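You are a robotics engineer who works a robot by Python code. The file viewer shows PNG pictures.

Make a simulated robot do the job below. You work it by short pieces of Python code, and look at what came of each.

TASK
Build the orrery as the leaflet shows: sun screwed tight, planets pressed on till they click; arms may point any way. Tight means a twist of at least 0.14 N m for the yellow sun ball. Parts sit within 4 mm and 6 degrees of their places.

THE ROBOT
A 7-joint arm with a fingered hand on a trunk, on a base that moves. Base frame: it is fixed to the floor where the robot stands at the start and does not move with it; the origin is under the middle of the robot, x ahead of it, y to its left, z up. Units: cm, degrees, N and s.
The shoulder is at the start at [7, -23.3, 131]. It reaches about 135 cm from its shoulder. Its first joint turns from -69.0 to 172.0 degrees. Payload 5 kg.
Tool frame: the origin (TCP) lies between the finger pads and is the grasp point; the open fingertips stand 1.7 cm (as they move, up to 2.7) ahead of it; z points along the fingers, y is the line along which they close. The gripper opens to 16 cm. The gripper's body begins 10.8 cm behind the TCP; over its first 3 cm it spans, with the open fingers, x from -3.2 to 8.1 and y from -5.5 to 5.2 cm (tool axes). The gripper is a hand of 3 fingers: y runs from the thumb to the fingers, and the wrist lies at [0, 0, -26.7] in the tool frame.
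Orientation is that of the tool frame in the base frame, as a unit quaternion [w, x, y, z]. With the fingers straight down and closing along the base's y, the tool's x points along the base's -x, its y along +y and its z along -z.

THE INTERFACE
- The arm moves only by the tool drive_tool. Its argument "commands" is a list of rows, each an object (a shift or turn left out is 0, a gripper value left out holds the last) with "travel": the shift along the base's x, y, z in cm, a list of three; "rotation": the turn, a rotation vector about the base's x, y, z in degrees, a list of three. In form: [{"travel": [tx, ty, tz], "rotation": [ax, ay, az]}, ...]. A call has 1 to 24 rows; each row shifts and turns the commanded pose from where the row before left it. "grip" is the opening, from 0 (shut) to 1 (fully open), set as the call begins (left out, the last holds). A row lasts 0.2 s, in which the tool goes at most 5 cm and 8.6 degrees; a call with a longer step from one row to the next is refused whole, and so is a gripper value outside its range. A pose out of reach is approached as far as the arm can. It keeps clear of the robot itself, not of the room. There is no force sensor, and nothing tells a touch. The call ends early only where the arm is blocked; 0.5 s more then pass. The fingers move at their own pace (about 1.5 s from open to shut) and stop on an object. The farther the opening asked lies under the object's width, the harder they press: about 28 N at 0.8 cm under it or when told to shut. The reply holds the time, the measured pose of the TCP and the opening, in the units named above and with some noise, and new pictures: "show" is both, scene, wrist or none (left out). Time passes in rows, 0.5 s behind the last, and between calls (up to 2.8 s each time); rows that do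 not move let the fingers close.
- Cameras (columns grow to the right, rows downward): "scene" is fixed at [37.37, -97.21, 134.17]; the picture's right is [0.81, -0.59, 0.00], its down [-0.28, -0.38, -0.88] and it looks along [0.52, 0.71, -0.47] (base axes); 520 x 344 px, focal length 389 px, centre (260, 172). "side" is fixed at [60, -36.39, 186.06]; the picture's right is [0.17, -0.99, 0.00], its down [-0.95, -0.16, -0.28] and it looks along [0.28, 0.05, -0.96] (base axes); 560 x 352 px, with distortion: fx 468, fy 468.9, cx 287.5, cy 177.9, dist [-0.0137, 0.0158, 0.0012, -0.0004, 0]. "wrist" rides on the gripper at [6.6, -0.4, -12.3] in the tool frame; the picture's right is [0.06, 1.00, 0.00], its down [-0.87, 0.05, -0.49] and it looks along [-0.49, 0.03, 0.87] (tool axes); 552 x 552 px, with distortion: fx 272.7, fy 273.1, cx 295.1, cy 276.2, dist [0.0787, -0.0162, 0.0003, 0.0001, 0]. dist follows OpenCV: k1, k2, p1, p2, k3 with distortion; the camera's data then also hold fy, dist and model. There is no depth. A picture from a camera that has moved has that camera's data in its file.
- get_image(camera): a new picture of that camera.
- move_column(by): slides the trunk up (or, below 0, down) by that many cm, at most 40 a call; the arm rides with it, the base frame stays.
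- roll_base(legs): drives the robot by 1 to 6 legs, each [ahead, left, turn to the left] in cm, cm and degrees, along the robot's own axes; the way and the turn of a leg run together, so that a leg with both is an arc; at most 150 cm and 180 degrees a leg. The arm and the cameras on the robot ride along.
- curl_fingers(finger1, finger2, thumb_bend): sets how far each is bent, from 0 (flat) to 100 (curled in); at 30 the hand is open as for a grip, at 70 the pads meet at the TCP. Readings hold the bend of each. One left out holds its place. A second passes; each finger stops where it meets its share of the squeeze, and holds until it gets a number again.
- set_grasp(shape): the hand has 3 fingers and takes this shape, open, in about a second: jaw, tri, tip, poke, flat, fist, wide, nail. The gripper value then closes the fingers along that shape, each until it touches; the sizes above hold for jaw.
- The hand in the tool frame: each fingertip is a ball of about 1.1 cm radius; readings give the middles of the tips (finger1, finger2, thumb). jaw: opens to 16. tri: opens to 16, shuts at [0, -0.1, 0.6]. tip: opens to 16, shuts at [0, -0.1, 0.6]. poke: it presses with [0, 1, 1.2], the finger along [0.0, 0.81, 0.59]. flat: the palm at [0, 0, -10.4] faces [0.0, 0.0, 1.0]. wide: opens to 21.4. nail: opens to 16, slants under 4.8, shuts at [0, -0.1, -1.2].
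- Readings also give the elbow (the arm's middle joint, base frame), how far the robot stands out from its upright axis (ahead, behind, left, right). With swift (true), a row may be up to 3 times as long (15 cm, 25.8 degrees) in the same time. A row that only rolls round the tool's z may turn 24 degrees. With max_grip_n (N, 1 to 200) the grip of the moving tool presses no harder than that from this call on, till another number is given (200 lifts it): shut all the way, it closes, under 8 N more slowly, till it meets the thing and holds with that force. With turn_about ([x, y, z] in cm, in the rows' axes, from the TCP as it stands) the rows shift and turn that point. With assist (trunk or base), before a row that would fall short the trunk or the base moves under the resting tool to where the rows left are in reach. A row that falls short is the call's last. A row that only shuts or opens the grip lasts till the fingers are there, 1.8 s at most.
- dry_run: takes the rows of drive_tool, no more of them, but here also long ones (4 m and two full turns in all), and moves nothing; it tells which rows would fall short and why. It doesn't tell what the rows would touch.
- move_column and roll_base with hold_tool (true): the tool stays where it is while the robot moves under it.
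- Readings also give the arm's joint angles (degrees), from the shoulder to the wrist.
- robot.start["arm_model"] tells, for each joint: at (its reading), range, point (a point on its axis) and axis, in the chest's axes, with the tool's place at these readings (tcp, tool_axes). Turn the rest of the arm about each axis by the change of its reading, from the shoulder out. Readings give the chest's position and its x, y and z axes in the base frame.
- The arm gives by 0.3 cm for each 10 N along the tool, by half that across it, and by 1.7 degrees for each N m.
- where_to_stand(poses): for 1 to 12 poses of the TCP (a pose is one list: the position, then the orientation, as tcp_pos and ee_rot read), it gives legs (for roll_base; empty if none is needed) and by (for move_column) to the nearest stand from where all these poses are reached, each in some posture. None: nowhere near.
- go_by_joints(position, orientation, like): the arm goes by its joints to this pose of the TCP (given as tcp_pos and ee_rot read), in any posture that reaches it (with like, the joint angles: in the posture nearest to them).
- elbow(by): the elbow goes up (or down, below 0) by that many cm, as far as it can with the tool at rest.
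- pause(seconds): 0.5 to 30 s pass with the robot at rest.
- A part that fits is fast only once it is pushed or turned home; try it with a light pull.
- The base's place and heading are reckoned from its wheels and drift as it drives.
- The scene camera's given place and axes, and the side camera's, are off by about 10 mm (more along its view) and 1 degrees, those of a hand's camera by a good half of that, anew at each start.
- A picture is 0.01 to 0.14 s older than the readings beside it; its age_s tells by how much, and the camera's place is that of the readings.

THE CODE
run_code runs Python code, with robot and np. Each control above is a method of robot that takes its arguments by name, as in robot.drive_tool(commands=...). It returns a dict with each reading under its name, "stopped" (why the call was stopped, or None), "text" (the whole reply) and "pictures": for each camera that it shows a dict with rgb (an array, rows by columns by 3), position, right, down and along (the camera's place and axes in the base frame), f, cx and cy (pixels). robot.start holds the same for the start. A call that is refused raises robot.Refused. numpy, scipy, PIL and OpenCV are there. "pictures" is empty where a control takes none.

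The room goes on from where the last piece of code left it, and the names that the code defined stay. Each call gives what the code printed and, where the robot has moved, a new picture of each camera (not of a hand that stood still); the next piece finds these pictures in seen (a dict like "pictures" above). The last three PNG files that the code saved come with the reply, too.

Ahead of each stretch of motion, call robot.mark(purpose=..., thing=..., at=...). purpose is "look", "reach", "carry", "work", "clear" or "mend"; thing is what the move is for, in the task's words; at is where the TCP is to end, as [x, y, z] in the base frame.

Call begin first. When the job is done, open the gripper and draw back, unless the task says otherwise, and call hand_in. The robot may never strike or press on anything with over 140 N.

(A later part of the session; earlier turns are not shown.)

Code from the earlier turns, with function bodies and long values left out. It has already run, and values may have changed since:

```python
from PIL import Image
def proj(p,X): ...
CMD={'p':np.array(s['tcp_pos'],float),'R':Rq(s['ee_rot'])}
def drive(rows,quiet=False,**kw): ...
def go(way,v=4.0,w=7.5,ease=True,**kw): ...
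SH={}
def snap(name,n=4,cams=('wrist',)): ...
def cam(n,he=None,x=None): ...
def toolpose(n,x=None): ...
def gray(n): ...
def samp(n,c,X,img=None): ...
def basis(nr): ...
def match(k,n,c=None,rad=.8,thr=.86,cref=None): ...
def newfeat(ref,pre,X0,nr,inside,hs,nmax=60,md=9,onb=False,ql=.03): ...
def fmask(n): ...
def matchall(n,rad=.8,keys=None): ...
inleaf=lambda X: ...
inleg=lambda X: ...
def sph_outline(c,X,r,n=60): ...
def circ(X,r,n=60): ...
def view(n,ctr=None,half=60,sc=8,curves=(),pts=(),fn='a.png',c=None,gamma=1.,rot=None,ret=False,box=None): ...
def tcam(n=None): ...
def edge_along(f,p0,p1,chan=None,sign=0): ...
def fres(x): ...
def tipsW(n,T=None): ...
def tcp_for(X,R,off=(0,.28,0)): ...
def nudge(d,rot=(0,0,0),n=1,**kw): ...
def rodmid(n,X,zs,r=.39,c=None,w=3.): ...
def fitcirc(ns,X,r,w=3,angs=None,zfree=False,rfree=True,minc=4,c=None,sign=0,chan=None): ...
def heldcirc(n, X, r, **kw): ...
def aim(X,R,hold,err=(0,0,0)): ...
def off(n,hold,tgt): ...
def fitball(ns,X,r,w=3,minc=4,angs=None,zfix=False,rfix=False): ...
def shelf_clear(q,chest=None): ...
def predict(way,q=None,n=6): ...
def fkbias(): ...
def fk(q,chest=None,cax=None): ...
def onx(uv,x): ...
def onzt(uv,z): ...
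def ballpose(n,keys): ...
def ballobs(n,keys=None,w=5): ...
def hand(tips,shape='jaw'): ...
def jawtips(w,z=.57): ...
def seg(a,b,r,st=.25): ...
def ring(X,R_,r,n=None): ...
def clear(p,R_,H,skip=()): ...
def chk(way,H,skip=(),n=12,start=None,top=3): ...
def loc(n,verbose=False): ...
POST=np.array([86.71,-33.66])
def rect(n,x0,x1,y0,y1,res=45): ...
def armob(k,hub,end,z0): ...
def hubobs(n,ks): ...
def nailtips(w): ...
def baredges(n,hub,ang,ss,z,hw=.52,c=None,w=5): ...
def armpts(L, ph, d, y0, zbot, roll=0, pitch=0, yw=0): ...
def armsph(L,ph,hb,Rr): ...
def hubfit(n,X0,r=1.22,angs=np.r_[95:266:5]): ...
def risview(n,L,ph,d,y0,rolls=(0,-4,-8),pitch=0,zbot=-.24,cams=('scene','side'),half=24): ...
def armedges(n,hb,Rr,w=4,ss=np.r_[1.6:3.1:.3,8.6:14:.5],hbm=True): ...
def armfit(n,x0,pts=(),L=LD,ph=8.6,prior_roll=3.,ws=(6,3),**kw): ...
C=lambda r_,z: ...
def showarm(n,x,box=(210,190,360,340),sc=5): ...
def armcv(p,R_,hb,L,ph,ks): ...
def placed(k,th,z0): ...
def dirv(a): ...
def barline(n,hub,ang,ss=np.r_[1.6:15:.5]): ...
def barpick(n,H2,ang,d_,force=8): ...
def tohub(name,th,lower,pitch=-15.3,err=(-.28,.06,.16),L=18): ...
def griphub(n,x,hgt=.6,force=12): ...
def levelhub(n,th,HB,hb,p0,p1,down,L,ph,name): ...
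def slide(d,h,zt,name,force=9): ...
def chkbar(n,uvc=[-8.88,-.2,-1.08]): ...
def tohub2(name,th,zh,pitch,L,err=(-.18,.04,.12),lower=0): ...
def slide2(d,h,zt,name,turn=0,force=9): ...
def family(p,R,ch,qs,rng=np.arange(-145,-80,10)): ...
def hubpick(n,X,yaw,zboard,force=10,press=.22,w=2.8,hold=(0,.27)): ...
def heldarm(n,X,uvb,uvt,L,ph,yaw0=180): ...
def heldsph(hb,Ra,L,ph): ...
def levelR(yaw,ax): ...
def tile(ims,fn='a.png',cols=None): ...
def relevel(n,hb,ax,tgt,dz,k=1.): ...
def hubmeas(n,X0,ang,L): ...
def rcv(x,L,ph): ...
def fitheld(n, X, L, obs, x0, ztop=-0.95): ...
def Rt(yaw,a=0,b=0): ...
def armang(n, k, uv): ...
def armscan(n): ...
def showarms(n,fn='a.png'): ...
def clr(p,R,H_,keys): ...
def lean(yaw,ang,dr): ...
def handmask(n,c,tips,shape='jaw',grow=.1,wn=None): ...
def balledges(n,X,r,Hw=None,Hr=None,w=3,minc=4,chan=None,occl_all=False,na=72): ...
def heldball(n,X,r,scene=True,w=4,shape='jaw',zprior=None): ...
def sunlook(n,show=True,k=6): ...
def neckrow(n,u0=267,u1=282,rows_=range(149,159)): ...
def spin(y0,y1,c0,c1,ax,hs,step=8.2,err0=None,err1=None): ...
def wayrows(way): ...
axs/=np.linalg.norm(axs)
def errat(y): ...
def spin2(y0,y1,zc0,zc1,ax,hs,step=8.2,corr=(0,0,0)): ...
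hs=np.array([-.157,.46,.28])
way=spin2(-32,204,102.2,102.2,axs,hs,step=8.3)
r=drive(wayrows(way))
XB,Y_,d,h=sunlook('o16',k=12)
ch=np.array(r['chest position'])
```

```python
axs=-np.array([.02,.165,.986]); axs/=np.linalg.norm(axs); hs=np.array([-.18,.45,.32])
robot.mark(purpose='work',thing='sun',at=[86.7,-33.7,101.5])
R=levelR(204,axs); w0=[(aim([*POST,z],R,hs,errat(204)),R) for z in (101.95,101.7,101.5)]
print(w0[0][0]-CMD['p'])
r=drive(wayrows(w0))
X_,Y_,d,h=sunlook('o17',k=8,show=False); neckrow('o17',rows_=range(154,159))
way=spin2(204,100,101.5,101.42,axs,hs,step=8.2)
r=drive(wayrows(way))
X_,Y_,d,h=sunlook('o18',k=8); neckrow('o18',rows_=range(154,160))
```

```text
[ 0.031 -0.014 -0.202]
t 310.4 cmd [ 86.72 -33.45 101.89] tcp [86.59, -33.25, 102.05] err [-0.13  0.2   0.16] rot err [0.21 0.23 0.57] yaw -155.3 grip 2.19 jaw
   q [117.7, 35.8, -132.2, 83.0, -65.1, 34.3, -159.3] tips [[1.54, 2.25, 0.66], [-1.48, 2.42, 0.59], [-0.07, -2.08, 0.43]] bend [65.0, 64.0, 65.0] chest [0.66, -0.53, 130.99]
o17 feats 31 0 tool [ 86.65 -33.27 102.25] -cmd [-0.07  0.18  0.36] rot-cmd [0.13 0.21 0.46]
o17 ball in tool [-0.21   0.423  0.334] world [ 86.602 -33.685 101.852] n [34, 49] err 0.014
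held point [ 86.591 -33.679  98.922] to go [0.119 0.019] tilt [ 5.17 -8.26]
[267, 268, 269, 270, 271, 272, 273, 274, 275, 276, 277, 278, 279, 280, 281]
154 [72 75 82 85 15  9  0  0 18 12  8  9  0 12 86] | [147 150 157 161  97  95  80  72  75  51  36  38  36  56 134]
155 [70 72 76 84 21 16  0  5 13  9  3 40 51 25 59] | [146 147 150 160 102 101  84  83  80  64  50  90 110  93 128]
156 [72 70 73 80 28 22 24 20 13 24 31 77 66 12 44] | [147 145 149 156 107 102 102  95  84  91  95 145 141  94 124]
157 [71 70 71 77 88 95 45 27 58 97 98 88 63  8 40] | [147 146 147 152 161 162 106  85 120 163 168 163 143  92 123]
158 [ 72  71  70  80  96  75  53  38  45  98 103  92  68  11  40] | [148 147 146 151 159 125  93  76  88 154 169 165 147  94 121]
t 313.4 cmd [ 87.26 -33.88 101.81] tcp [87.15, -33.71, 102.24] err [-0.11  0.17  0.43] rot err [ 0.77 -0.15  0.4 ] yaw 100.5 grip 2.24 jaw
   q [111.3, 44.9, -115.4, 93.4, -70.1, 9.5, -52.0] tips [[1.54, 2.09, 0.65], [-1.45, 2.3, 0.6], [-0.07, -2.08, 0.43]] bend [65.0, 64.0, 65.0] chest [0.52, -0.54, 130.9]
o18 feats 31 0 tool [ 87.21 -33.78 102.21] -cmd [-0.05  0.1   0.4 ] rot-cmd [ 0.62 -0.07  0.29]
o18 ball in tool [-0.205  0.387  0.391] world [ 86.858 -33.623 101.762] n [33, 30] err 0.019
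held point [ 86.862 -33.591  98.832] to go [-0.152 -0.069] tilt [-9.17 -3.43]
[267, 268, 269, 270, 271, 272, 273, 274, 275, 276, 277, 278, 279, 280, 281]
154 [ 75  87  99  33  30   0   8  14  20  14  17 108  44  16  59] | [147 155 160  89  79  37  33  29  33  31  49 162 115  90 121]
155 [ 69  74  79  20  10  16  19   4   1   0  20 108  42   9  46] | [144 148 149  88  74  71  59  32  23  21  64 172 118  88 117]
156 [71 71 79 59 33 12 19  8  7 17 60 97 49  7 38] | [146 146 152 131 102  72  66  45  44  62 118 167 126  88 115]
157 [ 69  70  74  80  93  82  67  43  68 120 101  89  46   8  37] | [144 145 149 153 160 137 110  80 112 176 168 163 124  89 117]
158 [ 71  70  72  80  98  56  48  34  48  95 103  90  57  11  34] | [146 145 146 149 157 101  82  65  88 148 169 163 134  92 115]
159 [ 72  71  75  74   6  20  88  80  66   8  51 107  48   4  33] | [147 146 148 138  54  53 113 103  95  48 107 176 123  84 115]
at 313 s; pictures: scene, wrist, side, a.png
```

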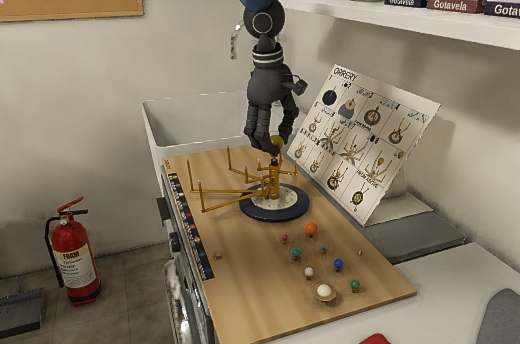

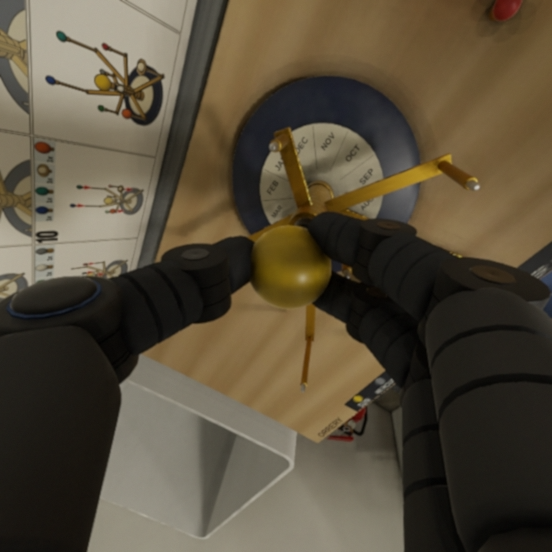

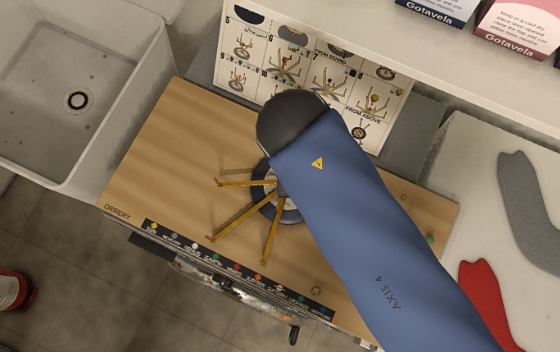

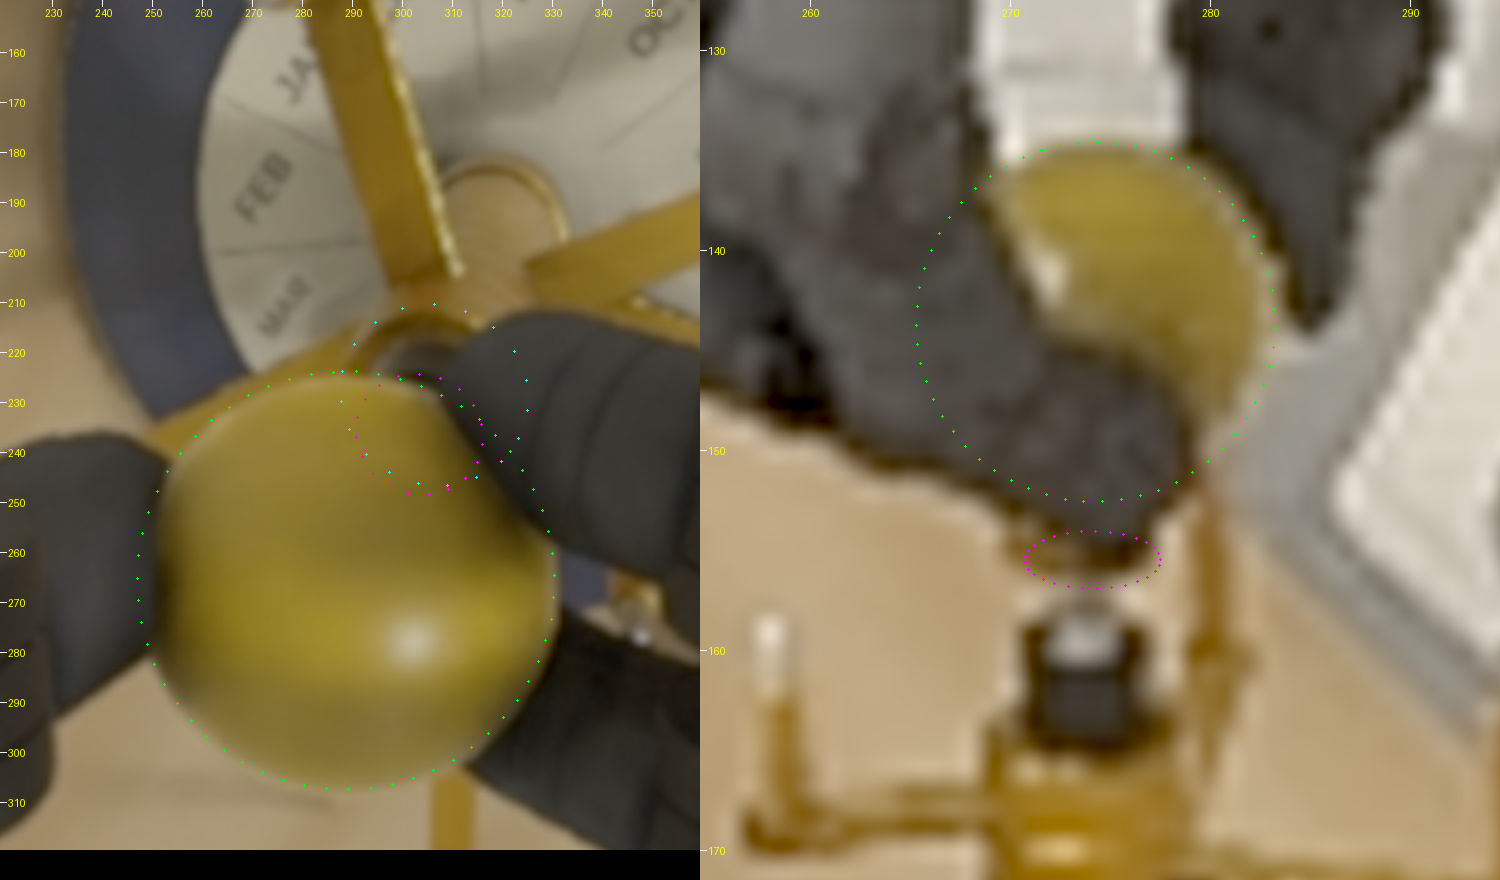

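```python
robot.mark(purpose='mend',thing='sun',at=[87.1,-34.1,102.5])
hs=np.array([-.19,.41,.35])
r=drive([{'travel':[0,0,.45]},{'travel':[0,0,.25]}],quiet=True)
way=spin2(100,54,102.1,102.05,axs,hs,step=8)
r=drive(wayrows(way))
X_,Y_,d,h=sunlook('o19',k=12); neckrow('o19',u0=265,u1=282,rows_=range(151,158))
print(proj(cam('o19_scene'),np.array([Y_,h])))
```

```text
t 315.9 cmd [ 87.03 -34.12 102.46] tcp [86.87, -33.79, 102.54] err [-0.16  0.33  0.08] rot err [ 0.18 -0.33  0.34] yaw 54.4 grip 2.21 jaw
   q [113.5, 40.6, -118.7, 93.6, -74.0, 6.8, -3.3] tips [[1.54, 2.09, 0.65], [-1.45, 2.3, 0.6], [-0.07, -2.08, 0.43]] bend [65.0, 64.0, 65.0] chest [0.7, -0.53, 130.76]
o19 feats 55 0 tool [ 86.96 -33.91 102.68] -cmd [-0.07  0.21  0.22] rot-cmd [ 0.07 -0.3   0.22]
o19 ball in tool [-0.228  0.408  0.429] world [ 86.829 -33.527 102.196] n [32, 40] err 0.016
held point [ 86.844 -33.523  99.266] to go [-0.134 -0.137] tilt [-8.64  4.52]
[265, 266, 267, 268, 269, 270, 271, 272, 273, 274, 275, 276, 277, 278, 279, 280, 281]
151 [13  9 14  5 49 22  0  1  0  0  1 14 48 86 25 29 71] | [ 42  30  34  34  94  82  66  81  81  84  92 100 126 158  96  92 114]
152 [29  8  0 12 81 12  0  3  6  5 11 21 72 85 31 26 71] | [ 78  48  38  60 142  85  71  86  93  95 102 107 150 159 105  93 118]
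153 [ 87  97  82 102  68  13   9  13  11  12  18  28  70  78  30  20  60] | [153 159 143 167 140  90  92  98  98 102 108 113 148 153 105  91 113]
154 [72 75 75 80 86 51 14 12 14 17 24 43 74 77 30 16 62] | [146 148 147 153 160 127  93  92  94  98 106 124 150 152 106  90 124]
155 [72 70 69 72 76 84 92 83 74 52 82 78 76 77 36 10 52] | [147 146 145 146 151 159 166 154 140 117 151 152 150 152 112  88 123]
156 [73 70 70 69 71 74 82 95 47 18 72 80 76 79 44  9 41] | [148 146 146 144 146 148 155 159  99  67 130 148 149 152 120  89 118]
157 [74 70 70 70 71 72 83 97 76 54 85 89 82 79 46  8 36] | [148 146 146 145 146 146 152 155 119  93 135 152 152 152 123  89 116]
[[273.92  141.706]
 [273.907 153.659]]
at 316 s; pictures: scene, wrist, side, a.png
```

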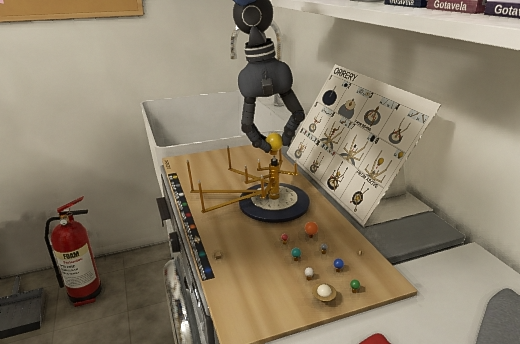

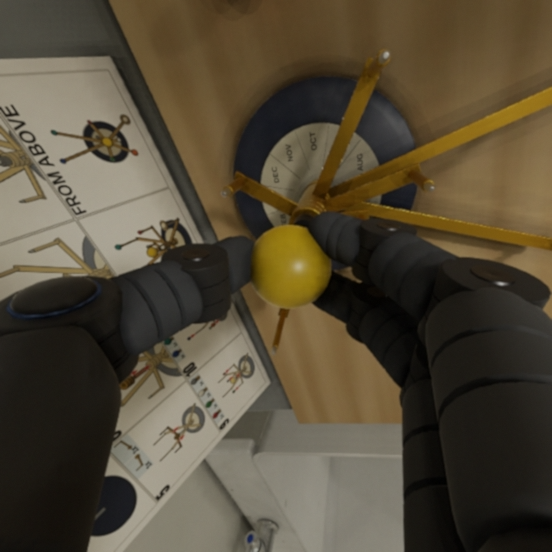

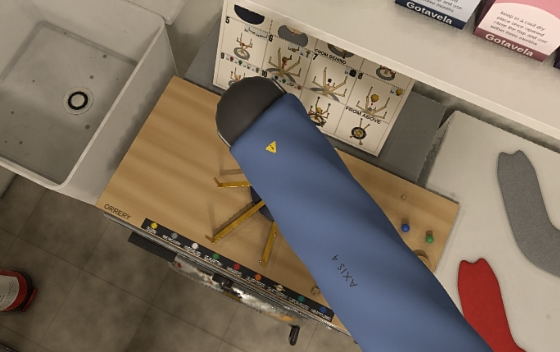

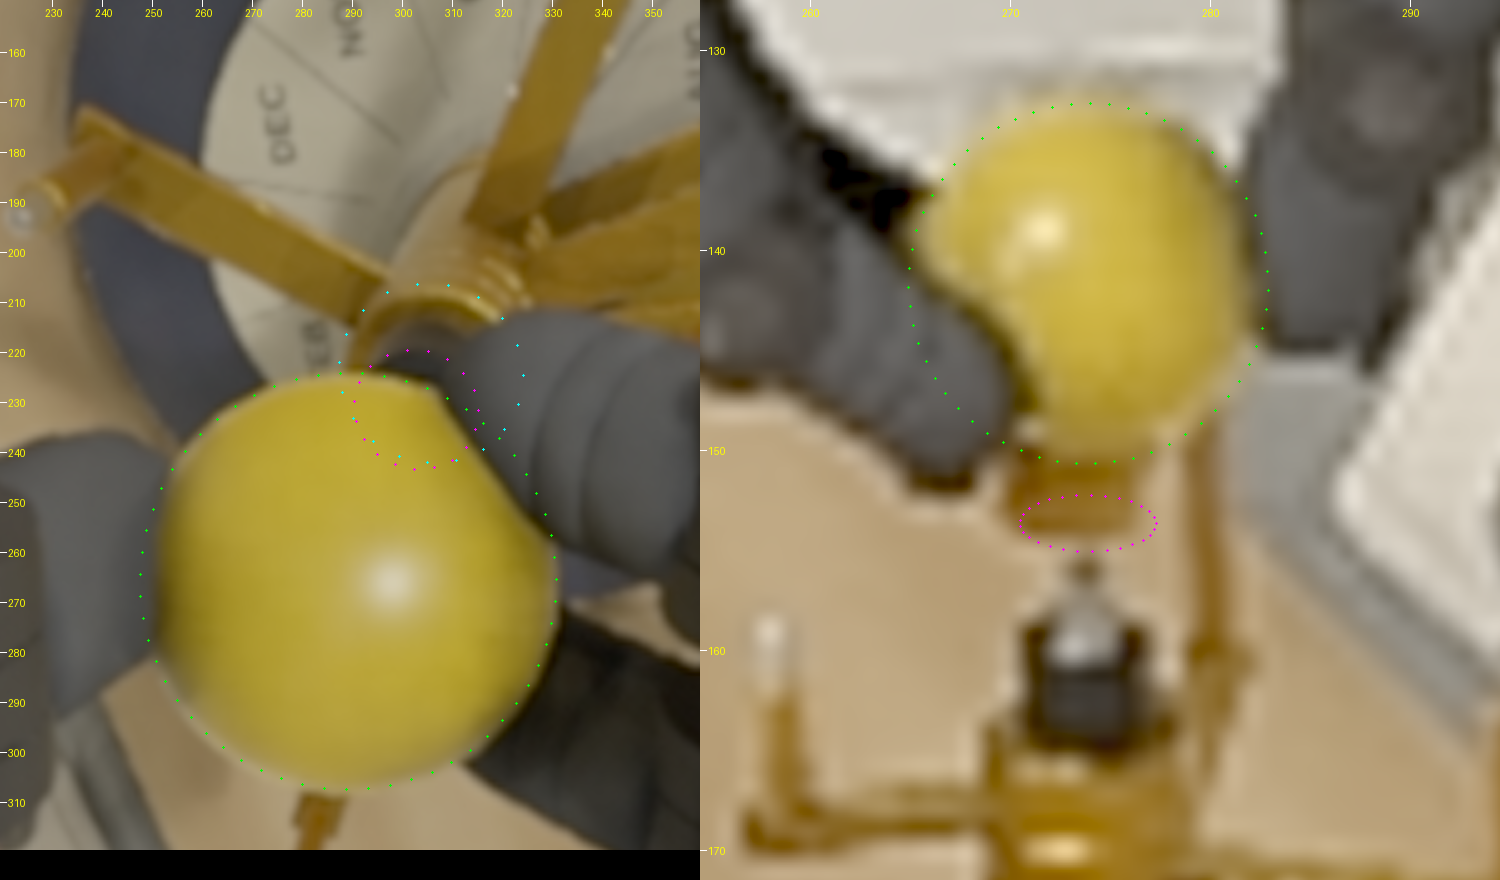

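```python
import inspect
snap('p0',8,('wrist','scene','side'))
tile([Image.fromarray(SH['p0']['rgb']),Image.fromarray(SH['p0_scene']['rgb']),Image.fromarray(SH['p0_side']['rgb'])],'b.png')
X_,Y_,d,h=sunlook('p1',True,8)
```

```text
p1 feats 55 0 tool [ 86.96 -33.91 102.68] -cmd [-0.07  0.21  0.22] rot-cmd [ 0.08 -0.3   0.23]
p1 ball in tool [-0.226  0.408  0.426] world [ 86.826 -33.528 102.197] n [32, 40] err 0.017
held point [ 86.842 -33.523  99.267] to go [-0.132 -0.137] tilt [-8.64  4.52]
at 316 s; pictures: b.png, a.png
```

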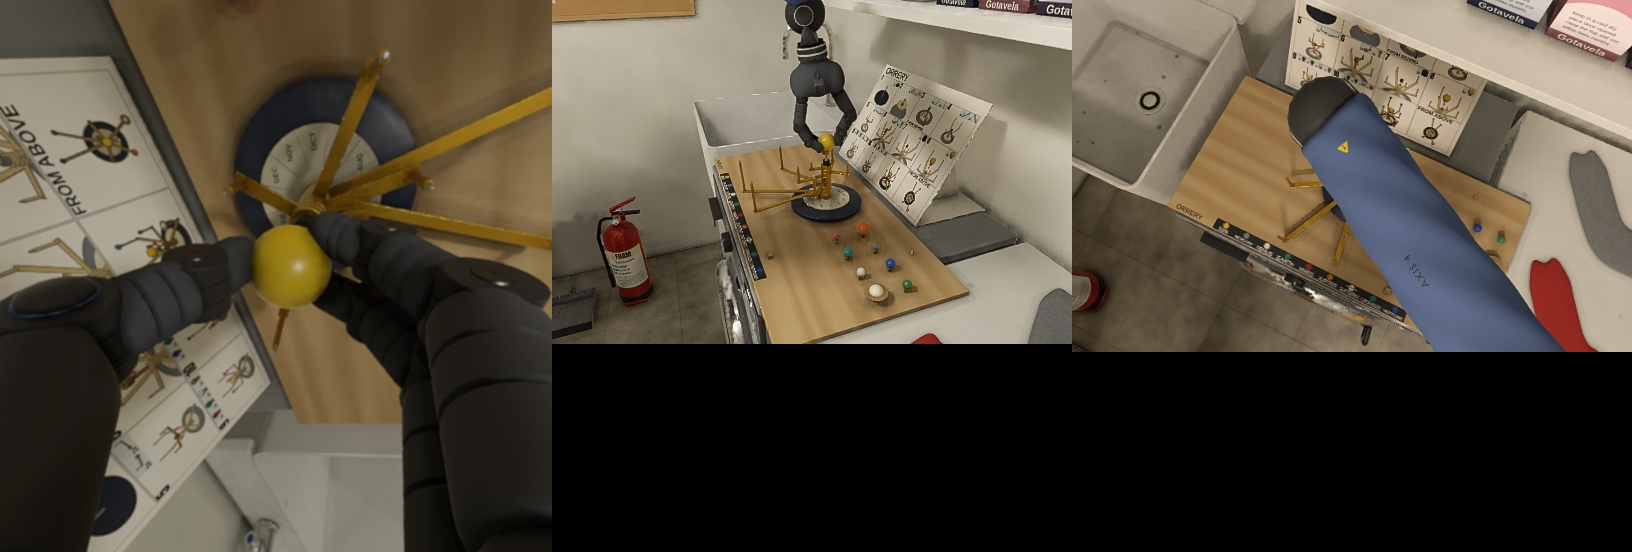

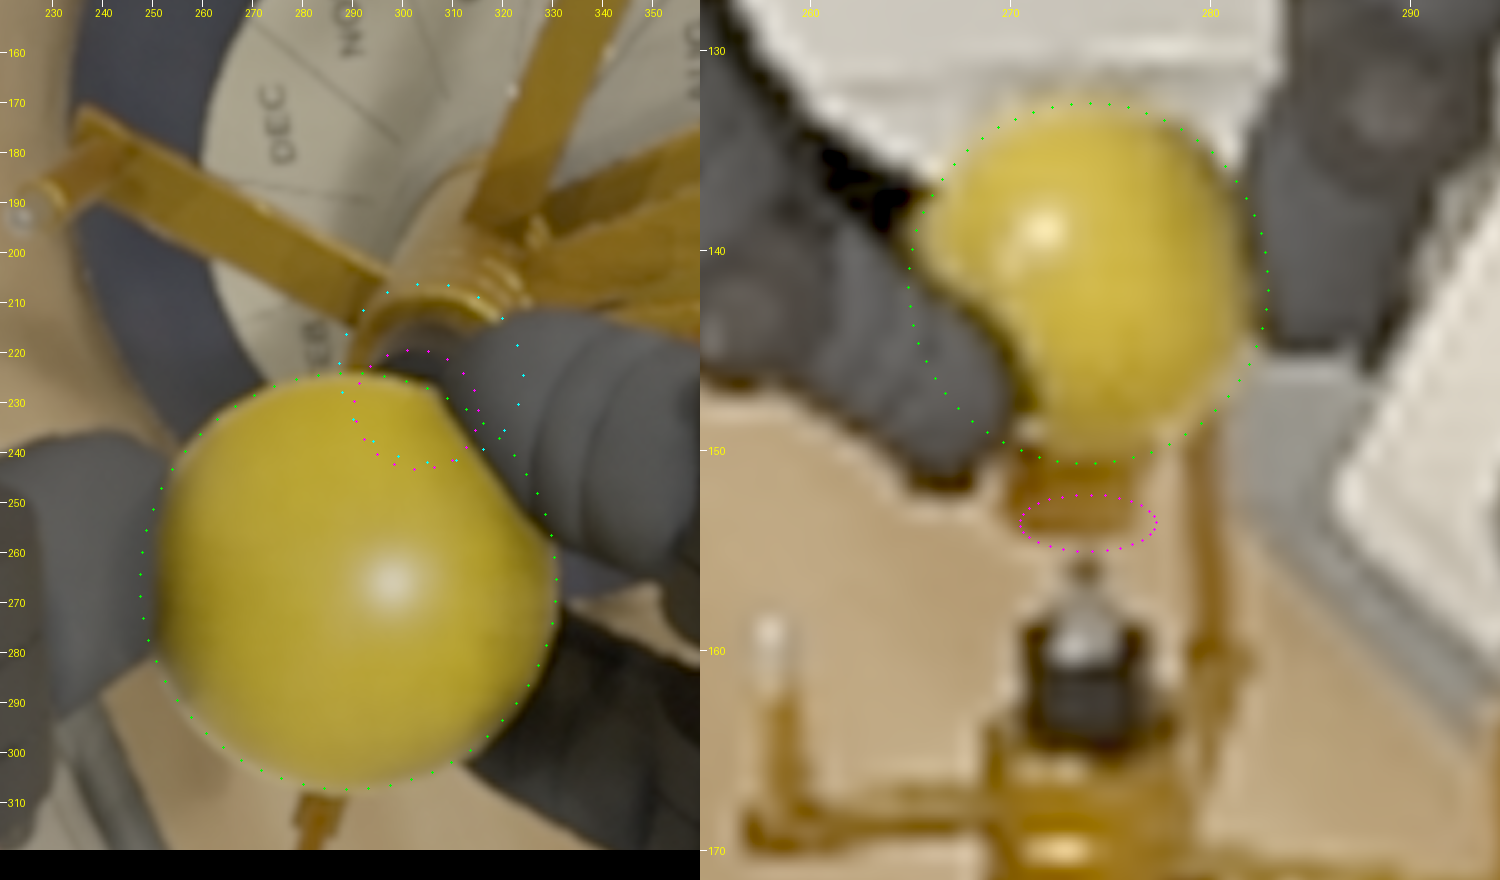

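```python
L=[]
for n,q in SH.items():
    if n.endswith('_scene') or n.endswith('_side'): continue
    try:
        c=cam(n); X=np.array([*POST,98.6]); u=proj(c,X)[0]; d=X-c['position']
        L.append((n,round(np.linalg.norm(d),1),u.round(),round(np.degrees(np.arccos(-d[2]/np.linalg.norm(d)))),q['r']['t'],q['r']['grip_width']))
    except Exception as e: pass
for l in L:
    if l[1]<22 and 0<l[2][0]<552 and 0<l[2][1]<552: print(l)
```

```text
('b1', np.float64(20.4), array([281., 348.]), 44, 11.2, 0.0)
('b2', np.float64(15.8), array([288., 240.]), 22, 20.9, 1.94)
('b3', np.float64(12.7), array([287., 267.]), 28, 22.6, 1.94)
('b4', np.float64(6.4), array([272., 483.]), 66, 24.4, 1.91)
('c1', np.float64(18.4), array([401., 259.]), 33, 28.2, 15.96)
('d1', np.float64(13.4), array([284., 240.]), 22, 49.6, 0.77)
('d2', np.float64(12.2), array([279., 252.]), 25, 50.9, 0.77)
('d3', np.float64(6.0), array([254., 448.]), 61, 53.3, 0.44)
('e0', np.float64(17.0), array([203., 239.]), 28, 56.5, 15.31)
('f2', np.float64(17.4), array([275., 346.]), 44, 83.8, 0.21)
('f3', np.float64(15.2), array([270., 389.]), 52, 85.5, 0.09)
('f4', np.float64(11.8), array([287., 284.]), 44, 88.5, 3.67)
('f5', np.float64(11.7), array([283., 282.]), 46, 91.9, 1.13)
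('f6', np.float64(11.7), array([284., 279.]), 30, 93.5, 1.02)
('f7', np.float64(10.4), array([283., 296.]), 29, 95.0, 1.06)
('f8', np.float64(5.5), array([262., 512.]), 64, 96.6, 1.11)
('g3', np.float64(16.5), array([276., 332.]), 41, 111.2, 0.28)
('g4', np.float64(15.3), array([276., 351.]), 45, 112.2, 0.28)
('g5', np.float64(14.9), array([273., 361.]), 47, 113.3, 0.28)
('g6', np.float64(11.6), array([285., 280.]), 46, 117.1, 3.63)
('g6c', np.float64(11.6), array([284., 286.]), 47, 120.3, 1.33)
('g7', np.float64(10.5), array([285., 296.]), 34, 122.3, 1.13)
('g8', np.float64(6.5), array([269., 475.]), 65, 124.1, 1.34)
('h1', np.float64(20.5), array([264., 141.]), 78, 129.9, 2.36)
('h3', np.float64(19.3), array([275., 379.]), 50, 139.4, 0.33)
('h4', np.float64(18.3), array([274., 402.]), 54, 140.5, 0.33)
('h5', np.float64(17.9), array([271., 412.]), 55, 141.5, 0.32)
('h6', np.float64(17.9), array([272., 412.]), 55, 142.3, 0.27)
('h7', np.float64(17.5), array([273., 423.]), 57, 143.1, 0.24)
('h8', np.float64(11.4), array([283., 289.]), 37, 146.2, 3.65)
('h8c', np.float64(11.4), array([283., 286.]), 36, 149.3, 1.17)
('h9', np.float64(10.2), array([283., 301.]), 34, 150.6, 1.17)
('h10', np.float64(7.0), array([268., 424.]), 57, 152.5, 1.2)
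('i3', np.float64(13.4), array([282., 251.]), 26, 168.4, 1.12)
('i4', np.float64(12.1), array([283., 266.]), 29, 169.6, 1.07)
('i5', np.float64(11.3), array([283., 280.]), 36, 171.0, 1.0)
('i6', np.float64(7.7), array([287., 394.]), 58, 173.0, 0.85)
('j3', np.float64(13.6), array([286., 258.]), 26, 185.2, 1.25)
('j4', np.float64(12.4), array([288., 271.]), 23, 186.5, 1.25)
('j5', np.float64(11.5), array([286., 279.]), 25, 187.7, 1.25)
('j6', np.float64(7.8), array([291., 346.]), 39, 189.6, 1.06)
('k3', np.float64(13.4), array([282., 258.]), 24, 202.0, 1.2)
('k4', np.float64(12.1), array([284., 271.]), 27, 203.1, 1.2)
('k5', np.float64(11.3), array([284., 285.]), 30, 204.2, 1.3)
('k6', np.float64(8.5), array([295., 342.]), 42, 206.1, 0.97)
('k7', np.float64(8.5), array([292., 338.]), 41, 206.1, 0.97)
('l3', np.float64(13.5), array([281., 264.]), 28, 225.5, 1.26)
('l4', np.float64(12.5), array([288., 274.]), 31, 226.4, 1.27)
('l5', np.float64(11.4), array([286., 286.]), 33, 227.6, 1.3)
('l6', np.float64(9.5), array([291., 326.]), 41, 229.3, 0.99)
('m3', np.float64(13.3), array([280., 260.]), 27, 249.4, 1.12)
('m4', np.float64(12.3), array([281., 269.]), 29, 250.4, 1.12)
('m5', np.float64(10.0), array([283., 303.]), 36, 252.3, 0.94)
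('n1', np.float64(18.7), array([297., 282.]), 79, 264.3, 1.26)
('n5', np.float64(15.3), array([291., 245.]), 23, 272.0, 0.23)
('n6', np.float64(14.2), array([288., 255.]), 25, 272.8, 0.18)
('n7', np.float64(12.8), array([287., 267.]), 28, 274.1, 0.18)
('o5', np.float64(17.1), array([295., 238.]), 22, 288.3, 2.97)
('o6', np.float64(16.6), array([294., 236.]), 21, 289.1, 2.97)
('o7', np.float64(16.1), array([292., 237.]), 22, 290.2, 2.57)
('o8', np.float64(16.5), array([293., 235.]), 21, 291.2, 2.53)
('o9', np.float64(16.5), array([302., 237.]), 23, 293.7, 2.53)
('o10', np.float64(16.2), array([299., 241.]), 24, 294.5, 2.53)
('o11', np.float64(16.0), array([296., 240.]), 24, 295.5, 2.52)
('o12', np.float64(15.9), array([297., 241.]), 24, 300.5, 2.42)
('o13', np.float64(16.1), array([298., 239.]), 24, 301.0, 2.28)
('o14', np.float64(16.1), array([296., 239.]), 24, 301.7, 2.29)
('o15', np.float64(16.5), array([298., 236.]), 23, 302.6, 2.26)
('o16', np.float64(16.6), array([300., 236.]), 23, 309.4, 2.19)
('o17', np.float64(16.1), array([301., 239.]), 24, 310.4, 2.19)
('o18', np.float64(16.0), array([302., 241.]), 25, 313.4, 2.24)
('o19', np.float64(16.4), array([301., 235.]), 23, 315.9, 2.21)
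('p0', np.float64(16.4), array([300., 235.]), 23, 315.9, 2.21)
('p1', np.float64(16.4), array([301., 235.]), 23, 315.9, 2.21)
at 316 s; pictures: none, as the robot has not moved
```

```python
ims=[]
for n in ['b4','d3','f8','g8','h10','i6']:
    ims.append(view(n,[*POST,98.5],half=45,sc=7,gamma=.7,ret=True,curves=[np.array([[*POST,z] for z in (97,97.5,98,98.5,99)])]))
tile(ims,cols=3)
```

```text
at 316 s; pictures: a.png
```

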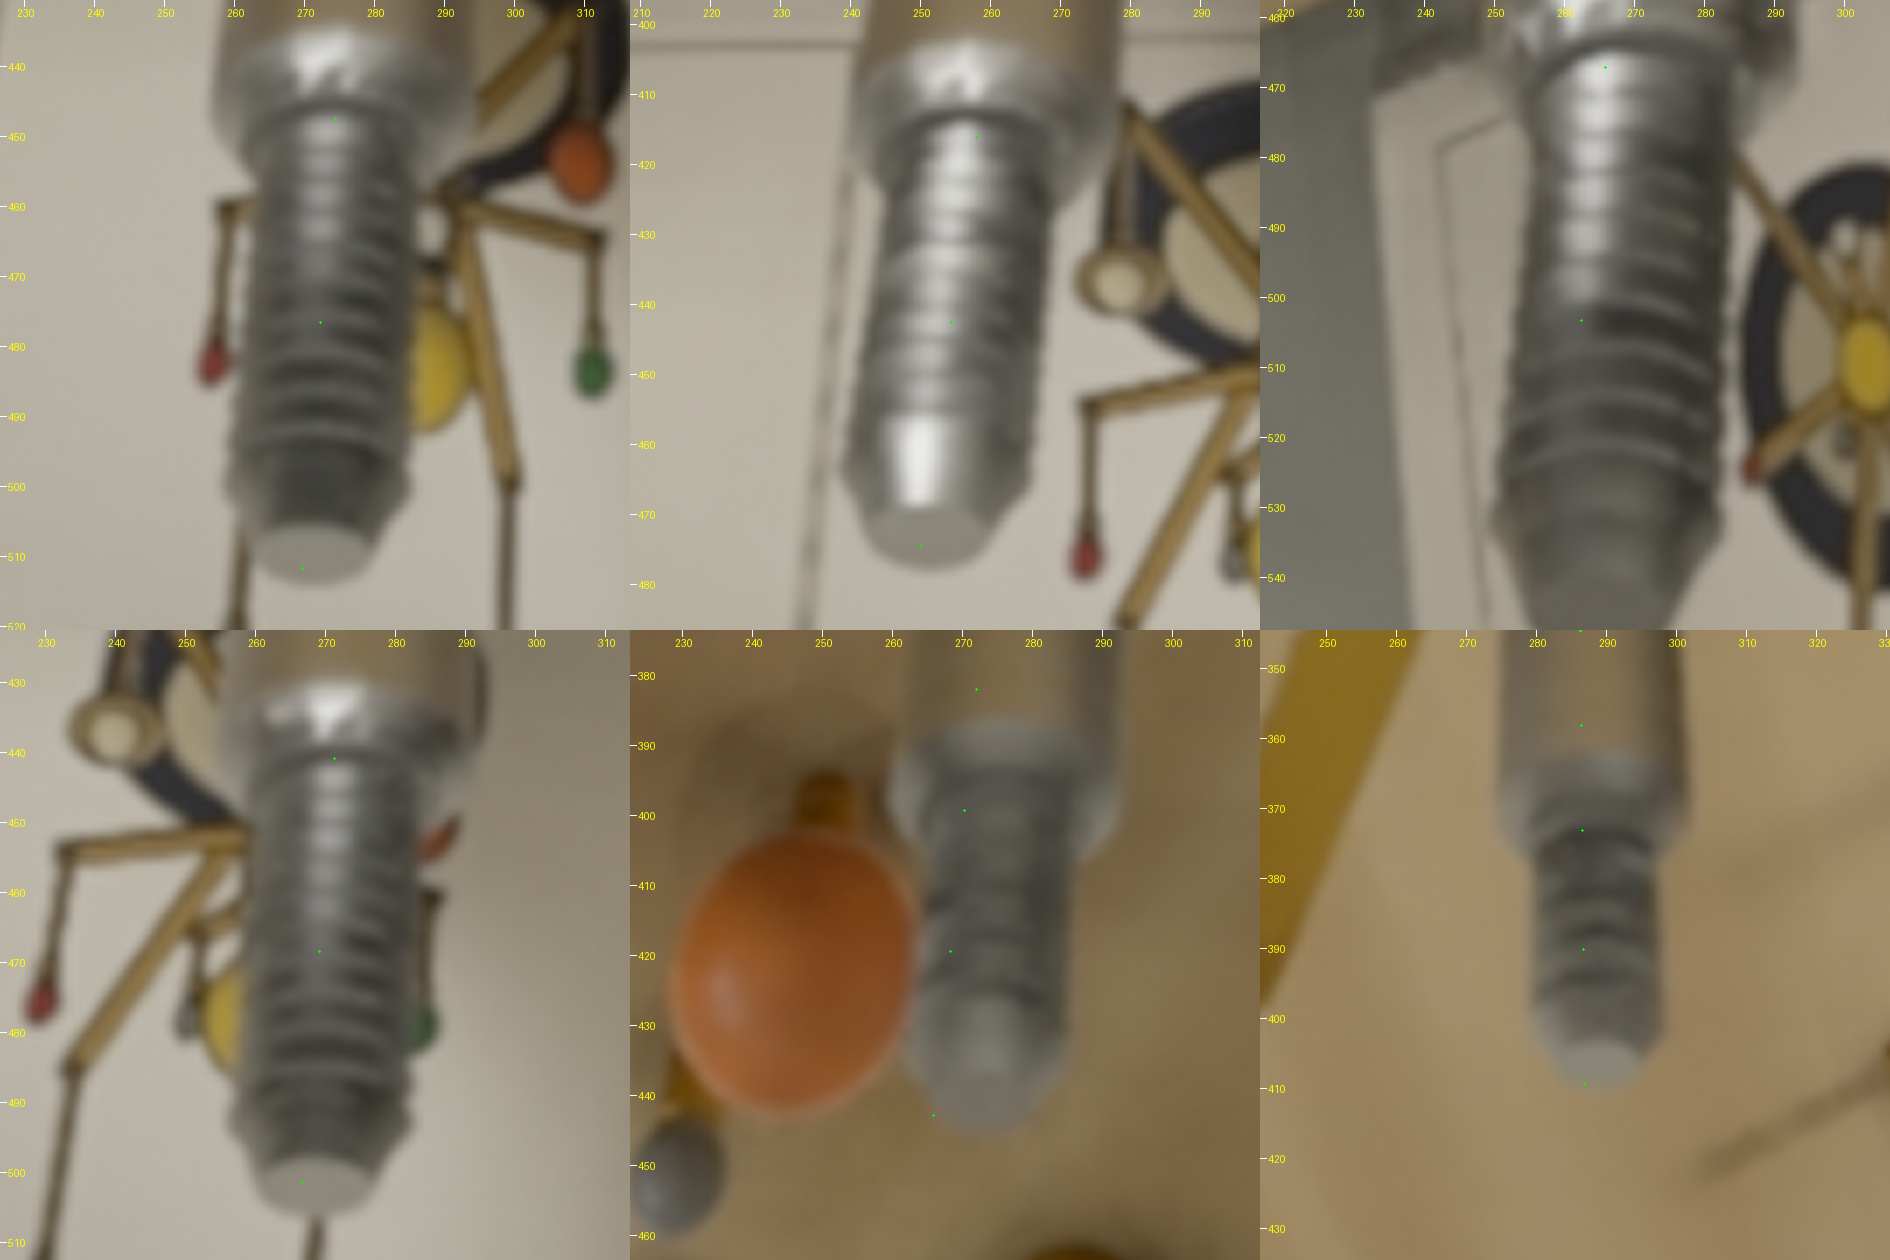

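```python
snap('p2',30,('scene',)); 
neckrow('p2',266,281,range(148,163))
view('p2_scene',box=(262,144,286,168),sc=40,gamma=.8)
```

```text
[266, 267, 268, 269, 270, 271, 272, 273, 274, 275, 276, 277, 278, 279, 280]
148 [45 43 39 34  7  0 19 17 16 13 14 23 29 47 42] | [ 50  49  46  45  35  59 110 126 131 130 130 137 138 146 120]
149 [35 36 33 24 14 62 34 20 20 21 24 40 70 44 24] | [ 42  42  42  40  49 123 120 120 124 126 129 139 162 128  91]
150 [30 31 21 13 10  0 13 22 18 18 20 29 66 22 28] | [ 40  41  37  41  56  55  94 112 112 114 113 113 143  94  91]
151 [10 14  4 49 22  0  2  0  0  1 14 48 86 25 29] | [ 30  34  34  94  82  66  82  81  84  92 100 126 158  96  92]
152 [ 8  0 12 81 13  0  3  6  5 11 21 72 84 31 26] | [ 48  38  60 142  85  71  86  93  95 102 107 151 158 105  93]
153 [ 97  82 103  68  13   9  13  11  12  17  27  70  78  30  20] | [158 143 167 140  90  91  98  99 102 107 112 148 153 105  91]
154 [75 75 80 86 51 14 13 14 17 24 43 74 78 30 15] | [148 147 153 160 127  93  93  94  97 106 124 150 152 106  90]
155 [70 69 72 77 84 92 83 75 52 82 78 76 77 36 10] | [146 145 147 151 159 166 155 140 116 151 152 150 151 112  88]
156 [71 70 69 70 73 83 95 47 18 72 80 76 79 44  9] | [146 146 144 145 148 155 159  99  67 129 149 149 152 120  88]
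157 [70 70 70 71 72 83 97 76 54 85 89 82 79 46  8] | [146 145 145 146 146 152 154 119  93 135 152 152 152 123  88]
158 [72 71 70 70 77 93 55 70 74 59 89 96 87 52  8] | [147 146 145 144 147 153 101 104 105  99 142 160 157 127  88]
159 [ 74  72  71  74  73   5  16  90  91  72   8  48 102  47   4] | [149 147 146 147 137  53  49 115 115 100  48 102 168 120  83]
160 [ 75  73  70  78  85   0  41 127  95  58   0  33  99  13   0] | [149 148 144 149 144  38  65 145 112  77  20  77 160  85  75]
161 [ 79  76  74  78  89   5   8  28  16   8   4  51 116  25  17] | [153 150 148 150 147  42  27  40  28  22  25  90 176  99  96]
162 [ 82  79  76  84 108  14   9  17  16  15   6  27  55  32  17] | [156 153 151 154 165  48  26  26  24  26  24  63 114 107  97]
at 316 s; pictures: a.png
```

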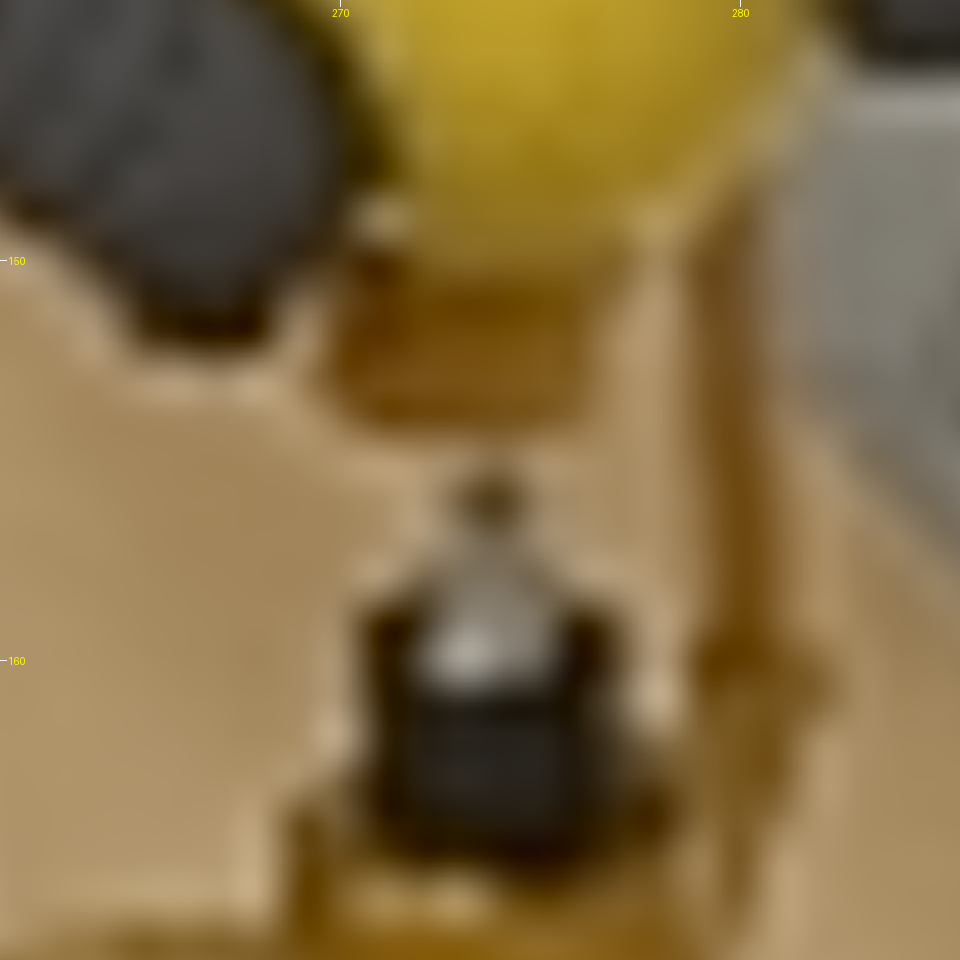

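```python
hs=np.array([-.22,.41,.41]); 
p,R_=toolpose('p1'); c=cam('p1_scene')
Yb=p+R_.apply(hs); 
# solve the axis' y so that the neck's bottom projects to u=272.83+ (tip model - 273.75)
ut=proj(c,np.array([*POST,98.9]))[0]; print('tip',ut,'ball',proj(c,Yb)[0])
for ay in (.2,.22,.24,.26):
    a=np.array([.02,ay,np.sqrt(1-ay*ay-.0004)]); nb=Yb+R_.apply(a)*2.85; print(ay,proj(c,nb)[0],nb.round(3), 'front edge v',proj(c,circ(Yb+R_.apply(a)*2.93,.77,60))[:,1].max().round(2))
```

```text
tip [273.806 155.48 ] ball [273.899 141.648]
0.2 [273.437 153.283] [ 86.752 -33.467  99.364] front edge v 155.03
0.22 [273.179 153.276] [ 86.704 -33.433  99.367] front edge v 155.02
0.24 [272.921 153.265] [ 86.657 -33.399  99.37 ] front edge v 155.01
0.26 [272.661 153.249] [ 86.609 -33.365  99.375] front edge v 155.0
at 316 s; pictures: none, as the robot has not moved
```

```python
axs=-np.array([.02,.243,.9698]); NL=2.82
pn,Rn=relevel('p1',hs,axs,POST,101.98-Yb[2])
print(pn.round(2),np.degrees((Rn*CMD['R'].inv()).as_rotvec()).round(2))
try: predict([(pn,Rn)])
except Exception as e: print(e)
robot.mark(purpose='carry',thing='yellow sun ball',at=[float(x) for x in pn])
go([(pn,Rn)],v=1,w=2.5,ease=False)
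def sunlook(n,show=True,k=8):
    snap(n,k,('wrist',)); snap(n,20,('scene',)); loc(n)
    X_,Y_=heldball(n,hs,2.0); d,h=off(n,X_-axs*NL,POST)
    c=cam(n+'_scene'); print('model neck u',proj(c,h)[0].round(2),'front v',proj(c,circ(h,.77,60))[:,1].max().round(2))
    if show: tile([view(n,box=(220,150,360,320),sc=5,curves=[sph_outline(cam(n),Y_,2.0),circ([*POST,98],.77,20),circ([*POST,96.75],1.21,20)],gamma=.6,ret=True),view(n+'_scene',box=(255,128,295,172),sc=20,gamma=.6,curves=[sph_outline(c,Y_,2.0),circ(h,.77,30)],ret=True)])
    return X_,Y_,d,h
X_,Y_,d,h=sunlook('p3'); neckrow('p3',266,281,range(150,160))
```

```text
[ 86.89 -34.23 102.25] [-2.74 -3.41 -0.  ]
[ 86.9 -34.2 102.3] 54 q [ 114.   41. -119.   96.  -74.    2.   -1.] err 0.0 shelf 10.8
t 316.9 cmd [ 86.89 -34.23 102.25] tcp [86.8, -34.05, 102.26] err [-0.09  0.18  0.01] rot err [-0.2  -0.19  0.25] yaw 54.4 grip 2.21 jaw
   q [113.9, 40.7, -119.3, 96.5, -73.8, 1.8, -0.9] tips [[1.54, 2.09, 0.65], [-1.45, 2.3, 0.6], [-0.07, -2.08, 0.43]] bend [65.0, 64.0, 65.0] chest [0.72, -0.51, 130.76]
p3 feats 58 0 tool [ 86.84 -34.06 102.44] -cmd [-0.05  0.17  0.19] rot-cmd [-0.15 -0.17  0.33]
p3 ball in tool [-0.232  0.386  0.377] world [ 86.749 -33.698 101.987] n [32, 40] err 0.017
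held point [ 86.743 -33.708  99.167] to go [-0.033  0.048] tilt [-11.87   7.39]
model neck u [274.05 154.45] front v 155.88
[266, 267, 268, 269, 270, 271, 272, 273, 274, 275, 276, 277, 278, 279, 280]
150 [53 51 49 46 30  3 22 14  9  6  8 20 32 24 23] | [ 57  55  54  53  47  48 103 120 124 121 120 127 132 114  93]
151 [44 42 39 39 26 27 54 36 30 32 30 30 71 18 22] | [ 50  48  46  50  50  76 132 132 133 135 131 126 160  99  90]
152 [36 35 29 22 22  5  0  0  3  2  0 14 81 30 25] | [ 48  45  41  43  58  61  64  85  94  96  85 102 163 108  93]
153 [ 4 17 11 18 49  8  0  0  0  0 12 20 82 30 20] | [ 30  37  35  54 100  71  61  78  85  86 104 108 162 107  91]
154 [31  6  2 42 56  0  0  9  8  6 15 26 81 30 15] | [ 78  47  46  95 119  71  69  92  97  99 109 114 161 107  90]
155 [87 94 80 94 59  8  9 11 15 15 18 29 80 36 10] | [153 157 143 160 130  82  87  93 101 104 108 114 159 113  88]
156 [74 73 73 76 82 81 39 19 18 20 50 76 86 46  8] | [147 147 146 150 156 154 111  88  88  96 130 156 162 123  87]
157 [71 70 70 71 74 89 96 55 28 69 99 90 84 48  8] | [146 145 145 146 148 158 156 105  77 126 167 163 159 125  88]
158 [ 72  71  70  71  78  97  54  54  23  43  92 100  89  53   7] | [147 146 145 146 148 157 100  88  55  84 146 165 161 129  87]
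159 [ 74  72  71  74  73   5  12  80  72  60   8  50 106  47   4] | [148 147 146 147 137  54  45 103  94  87  47 104 172 120  82]
at 317 s; pictures: scene, wrist, side, a.png
```

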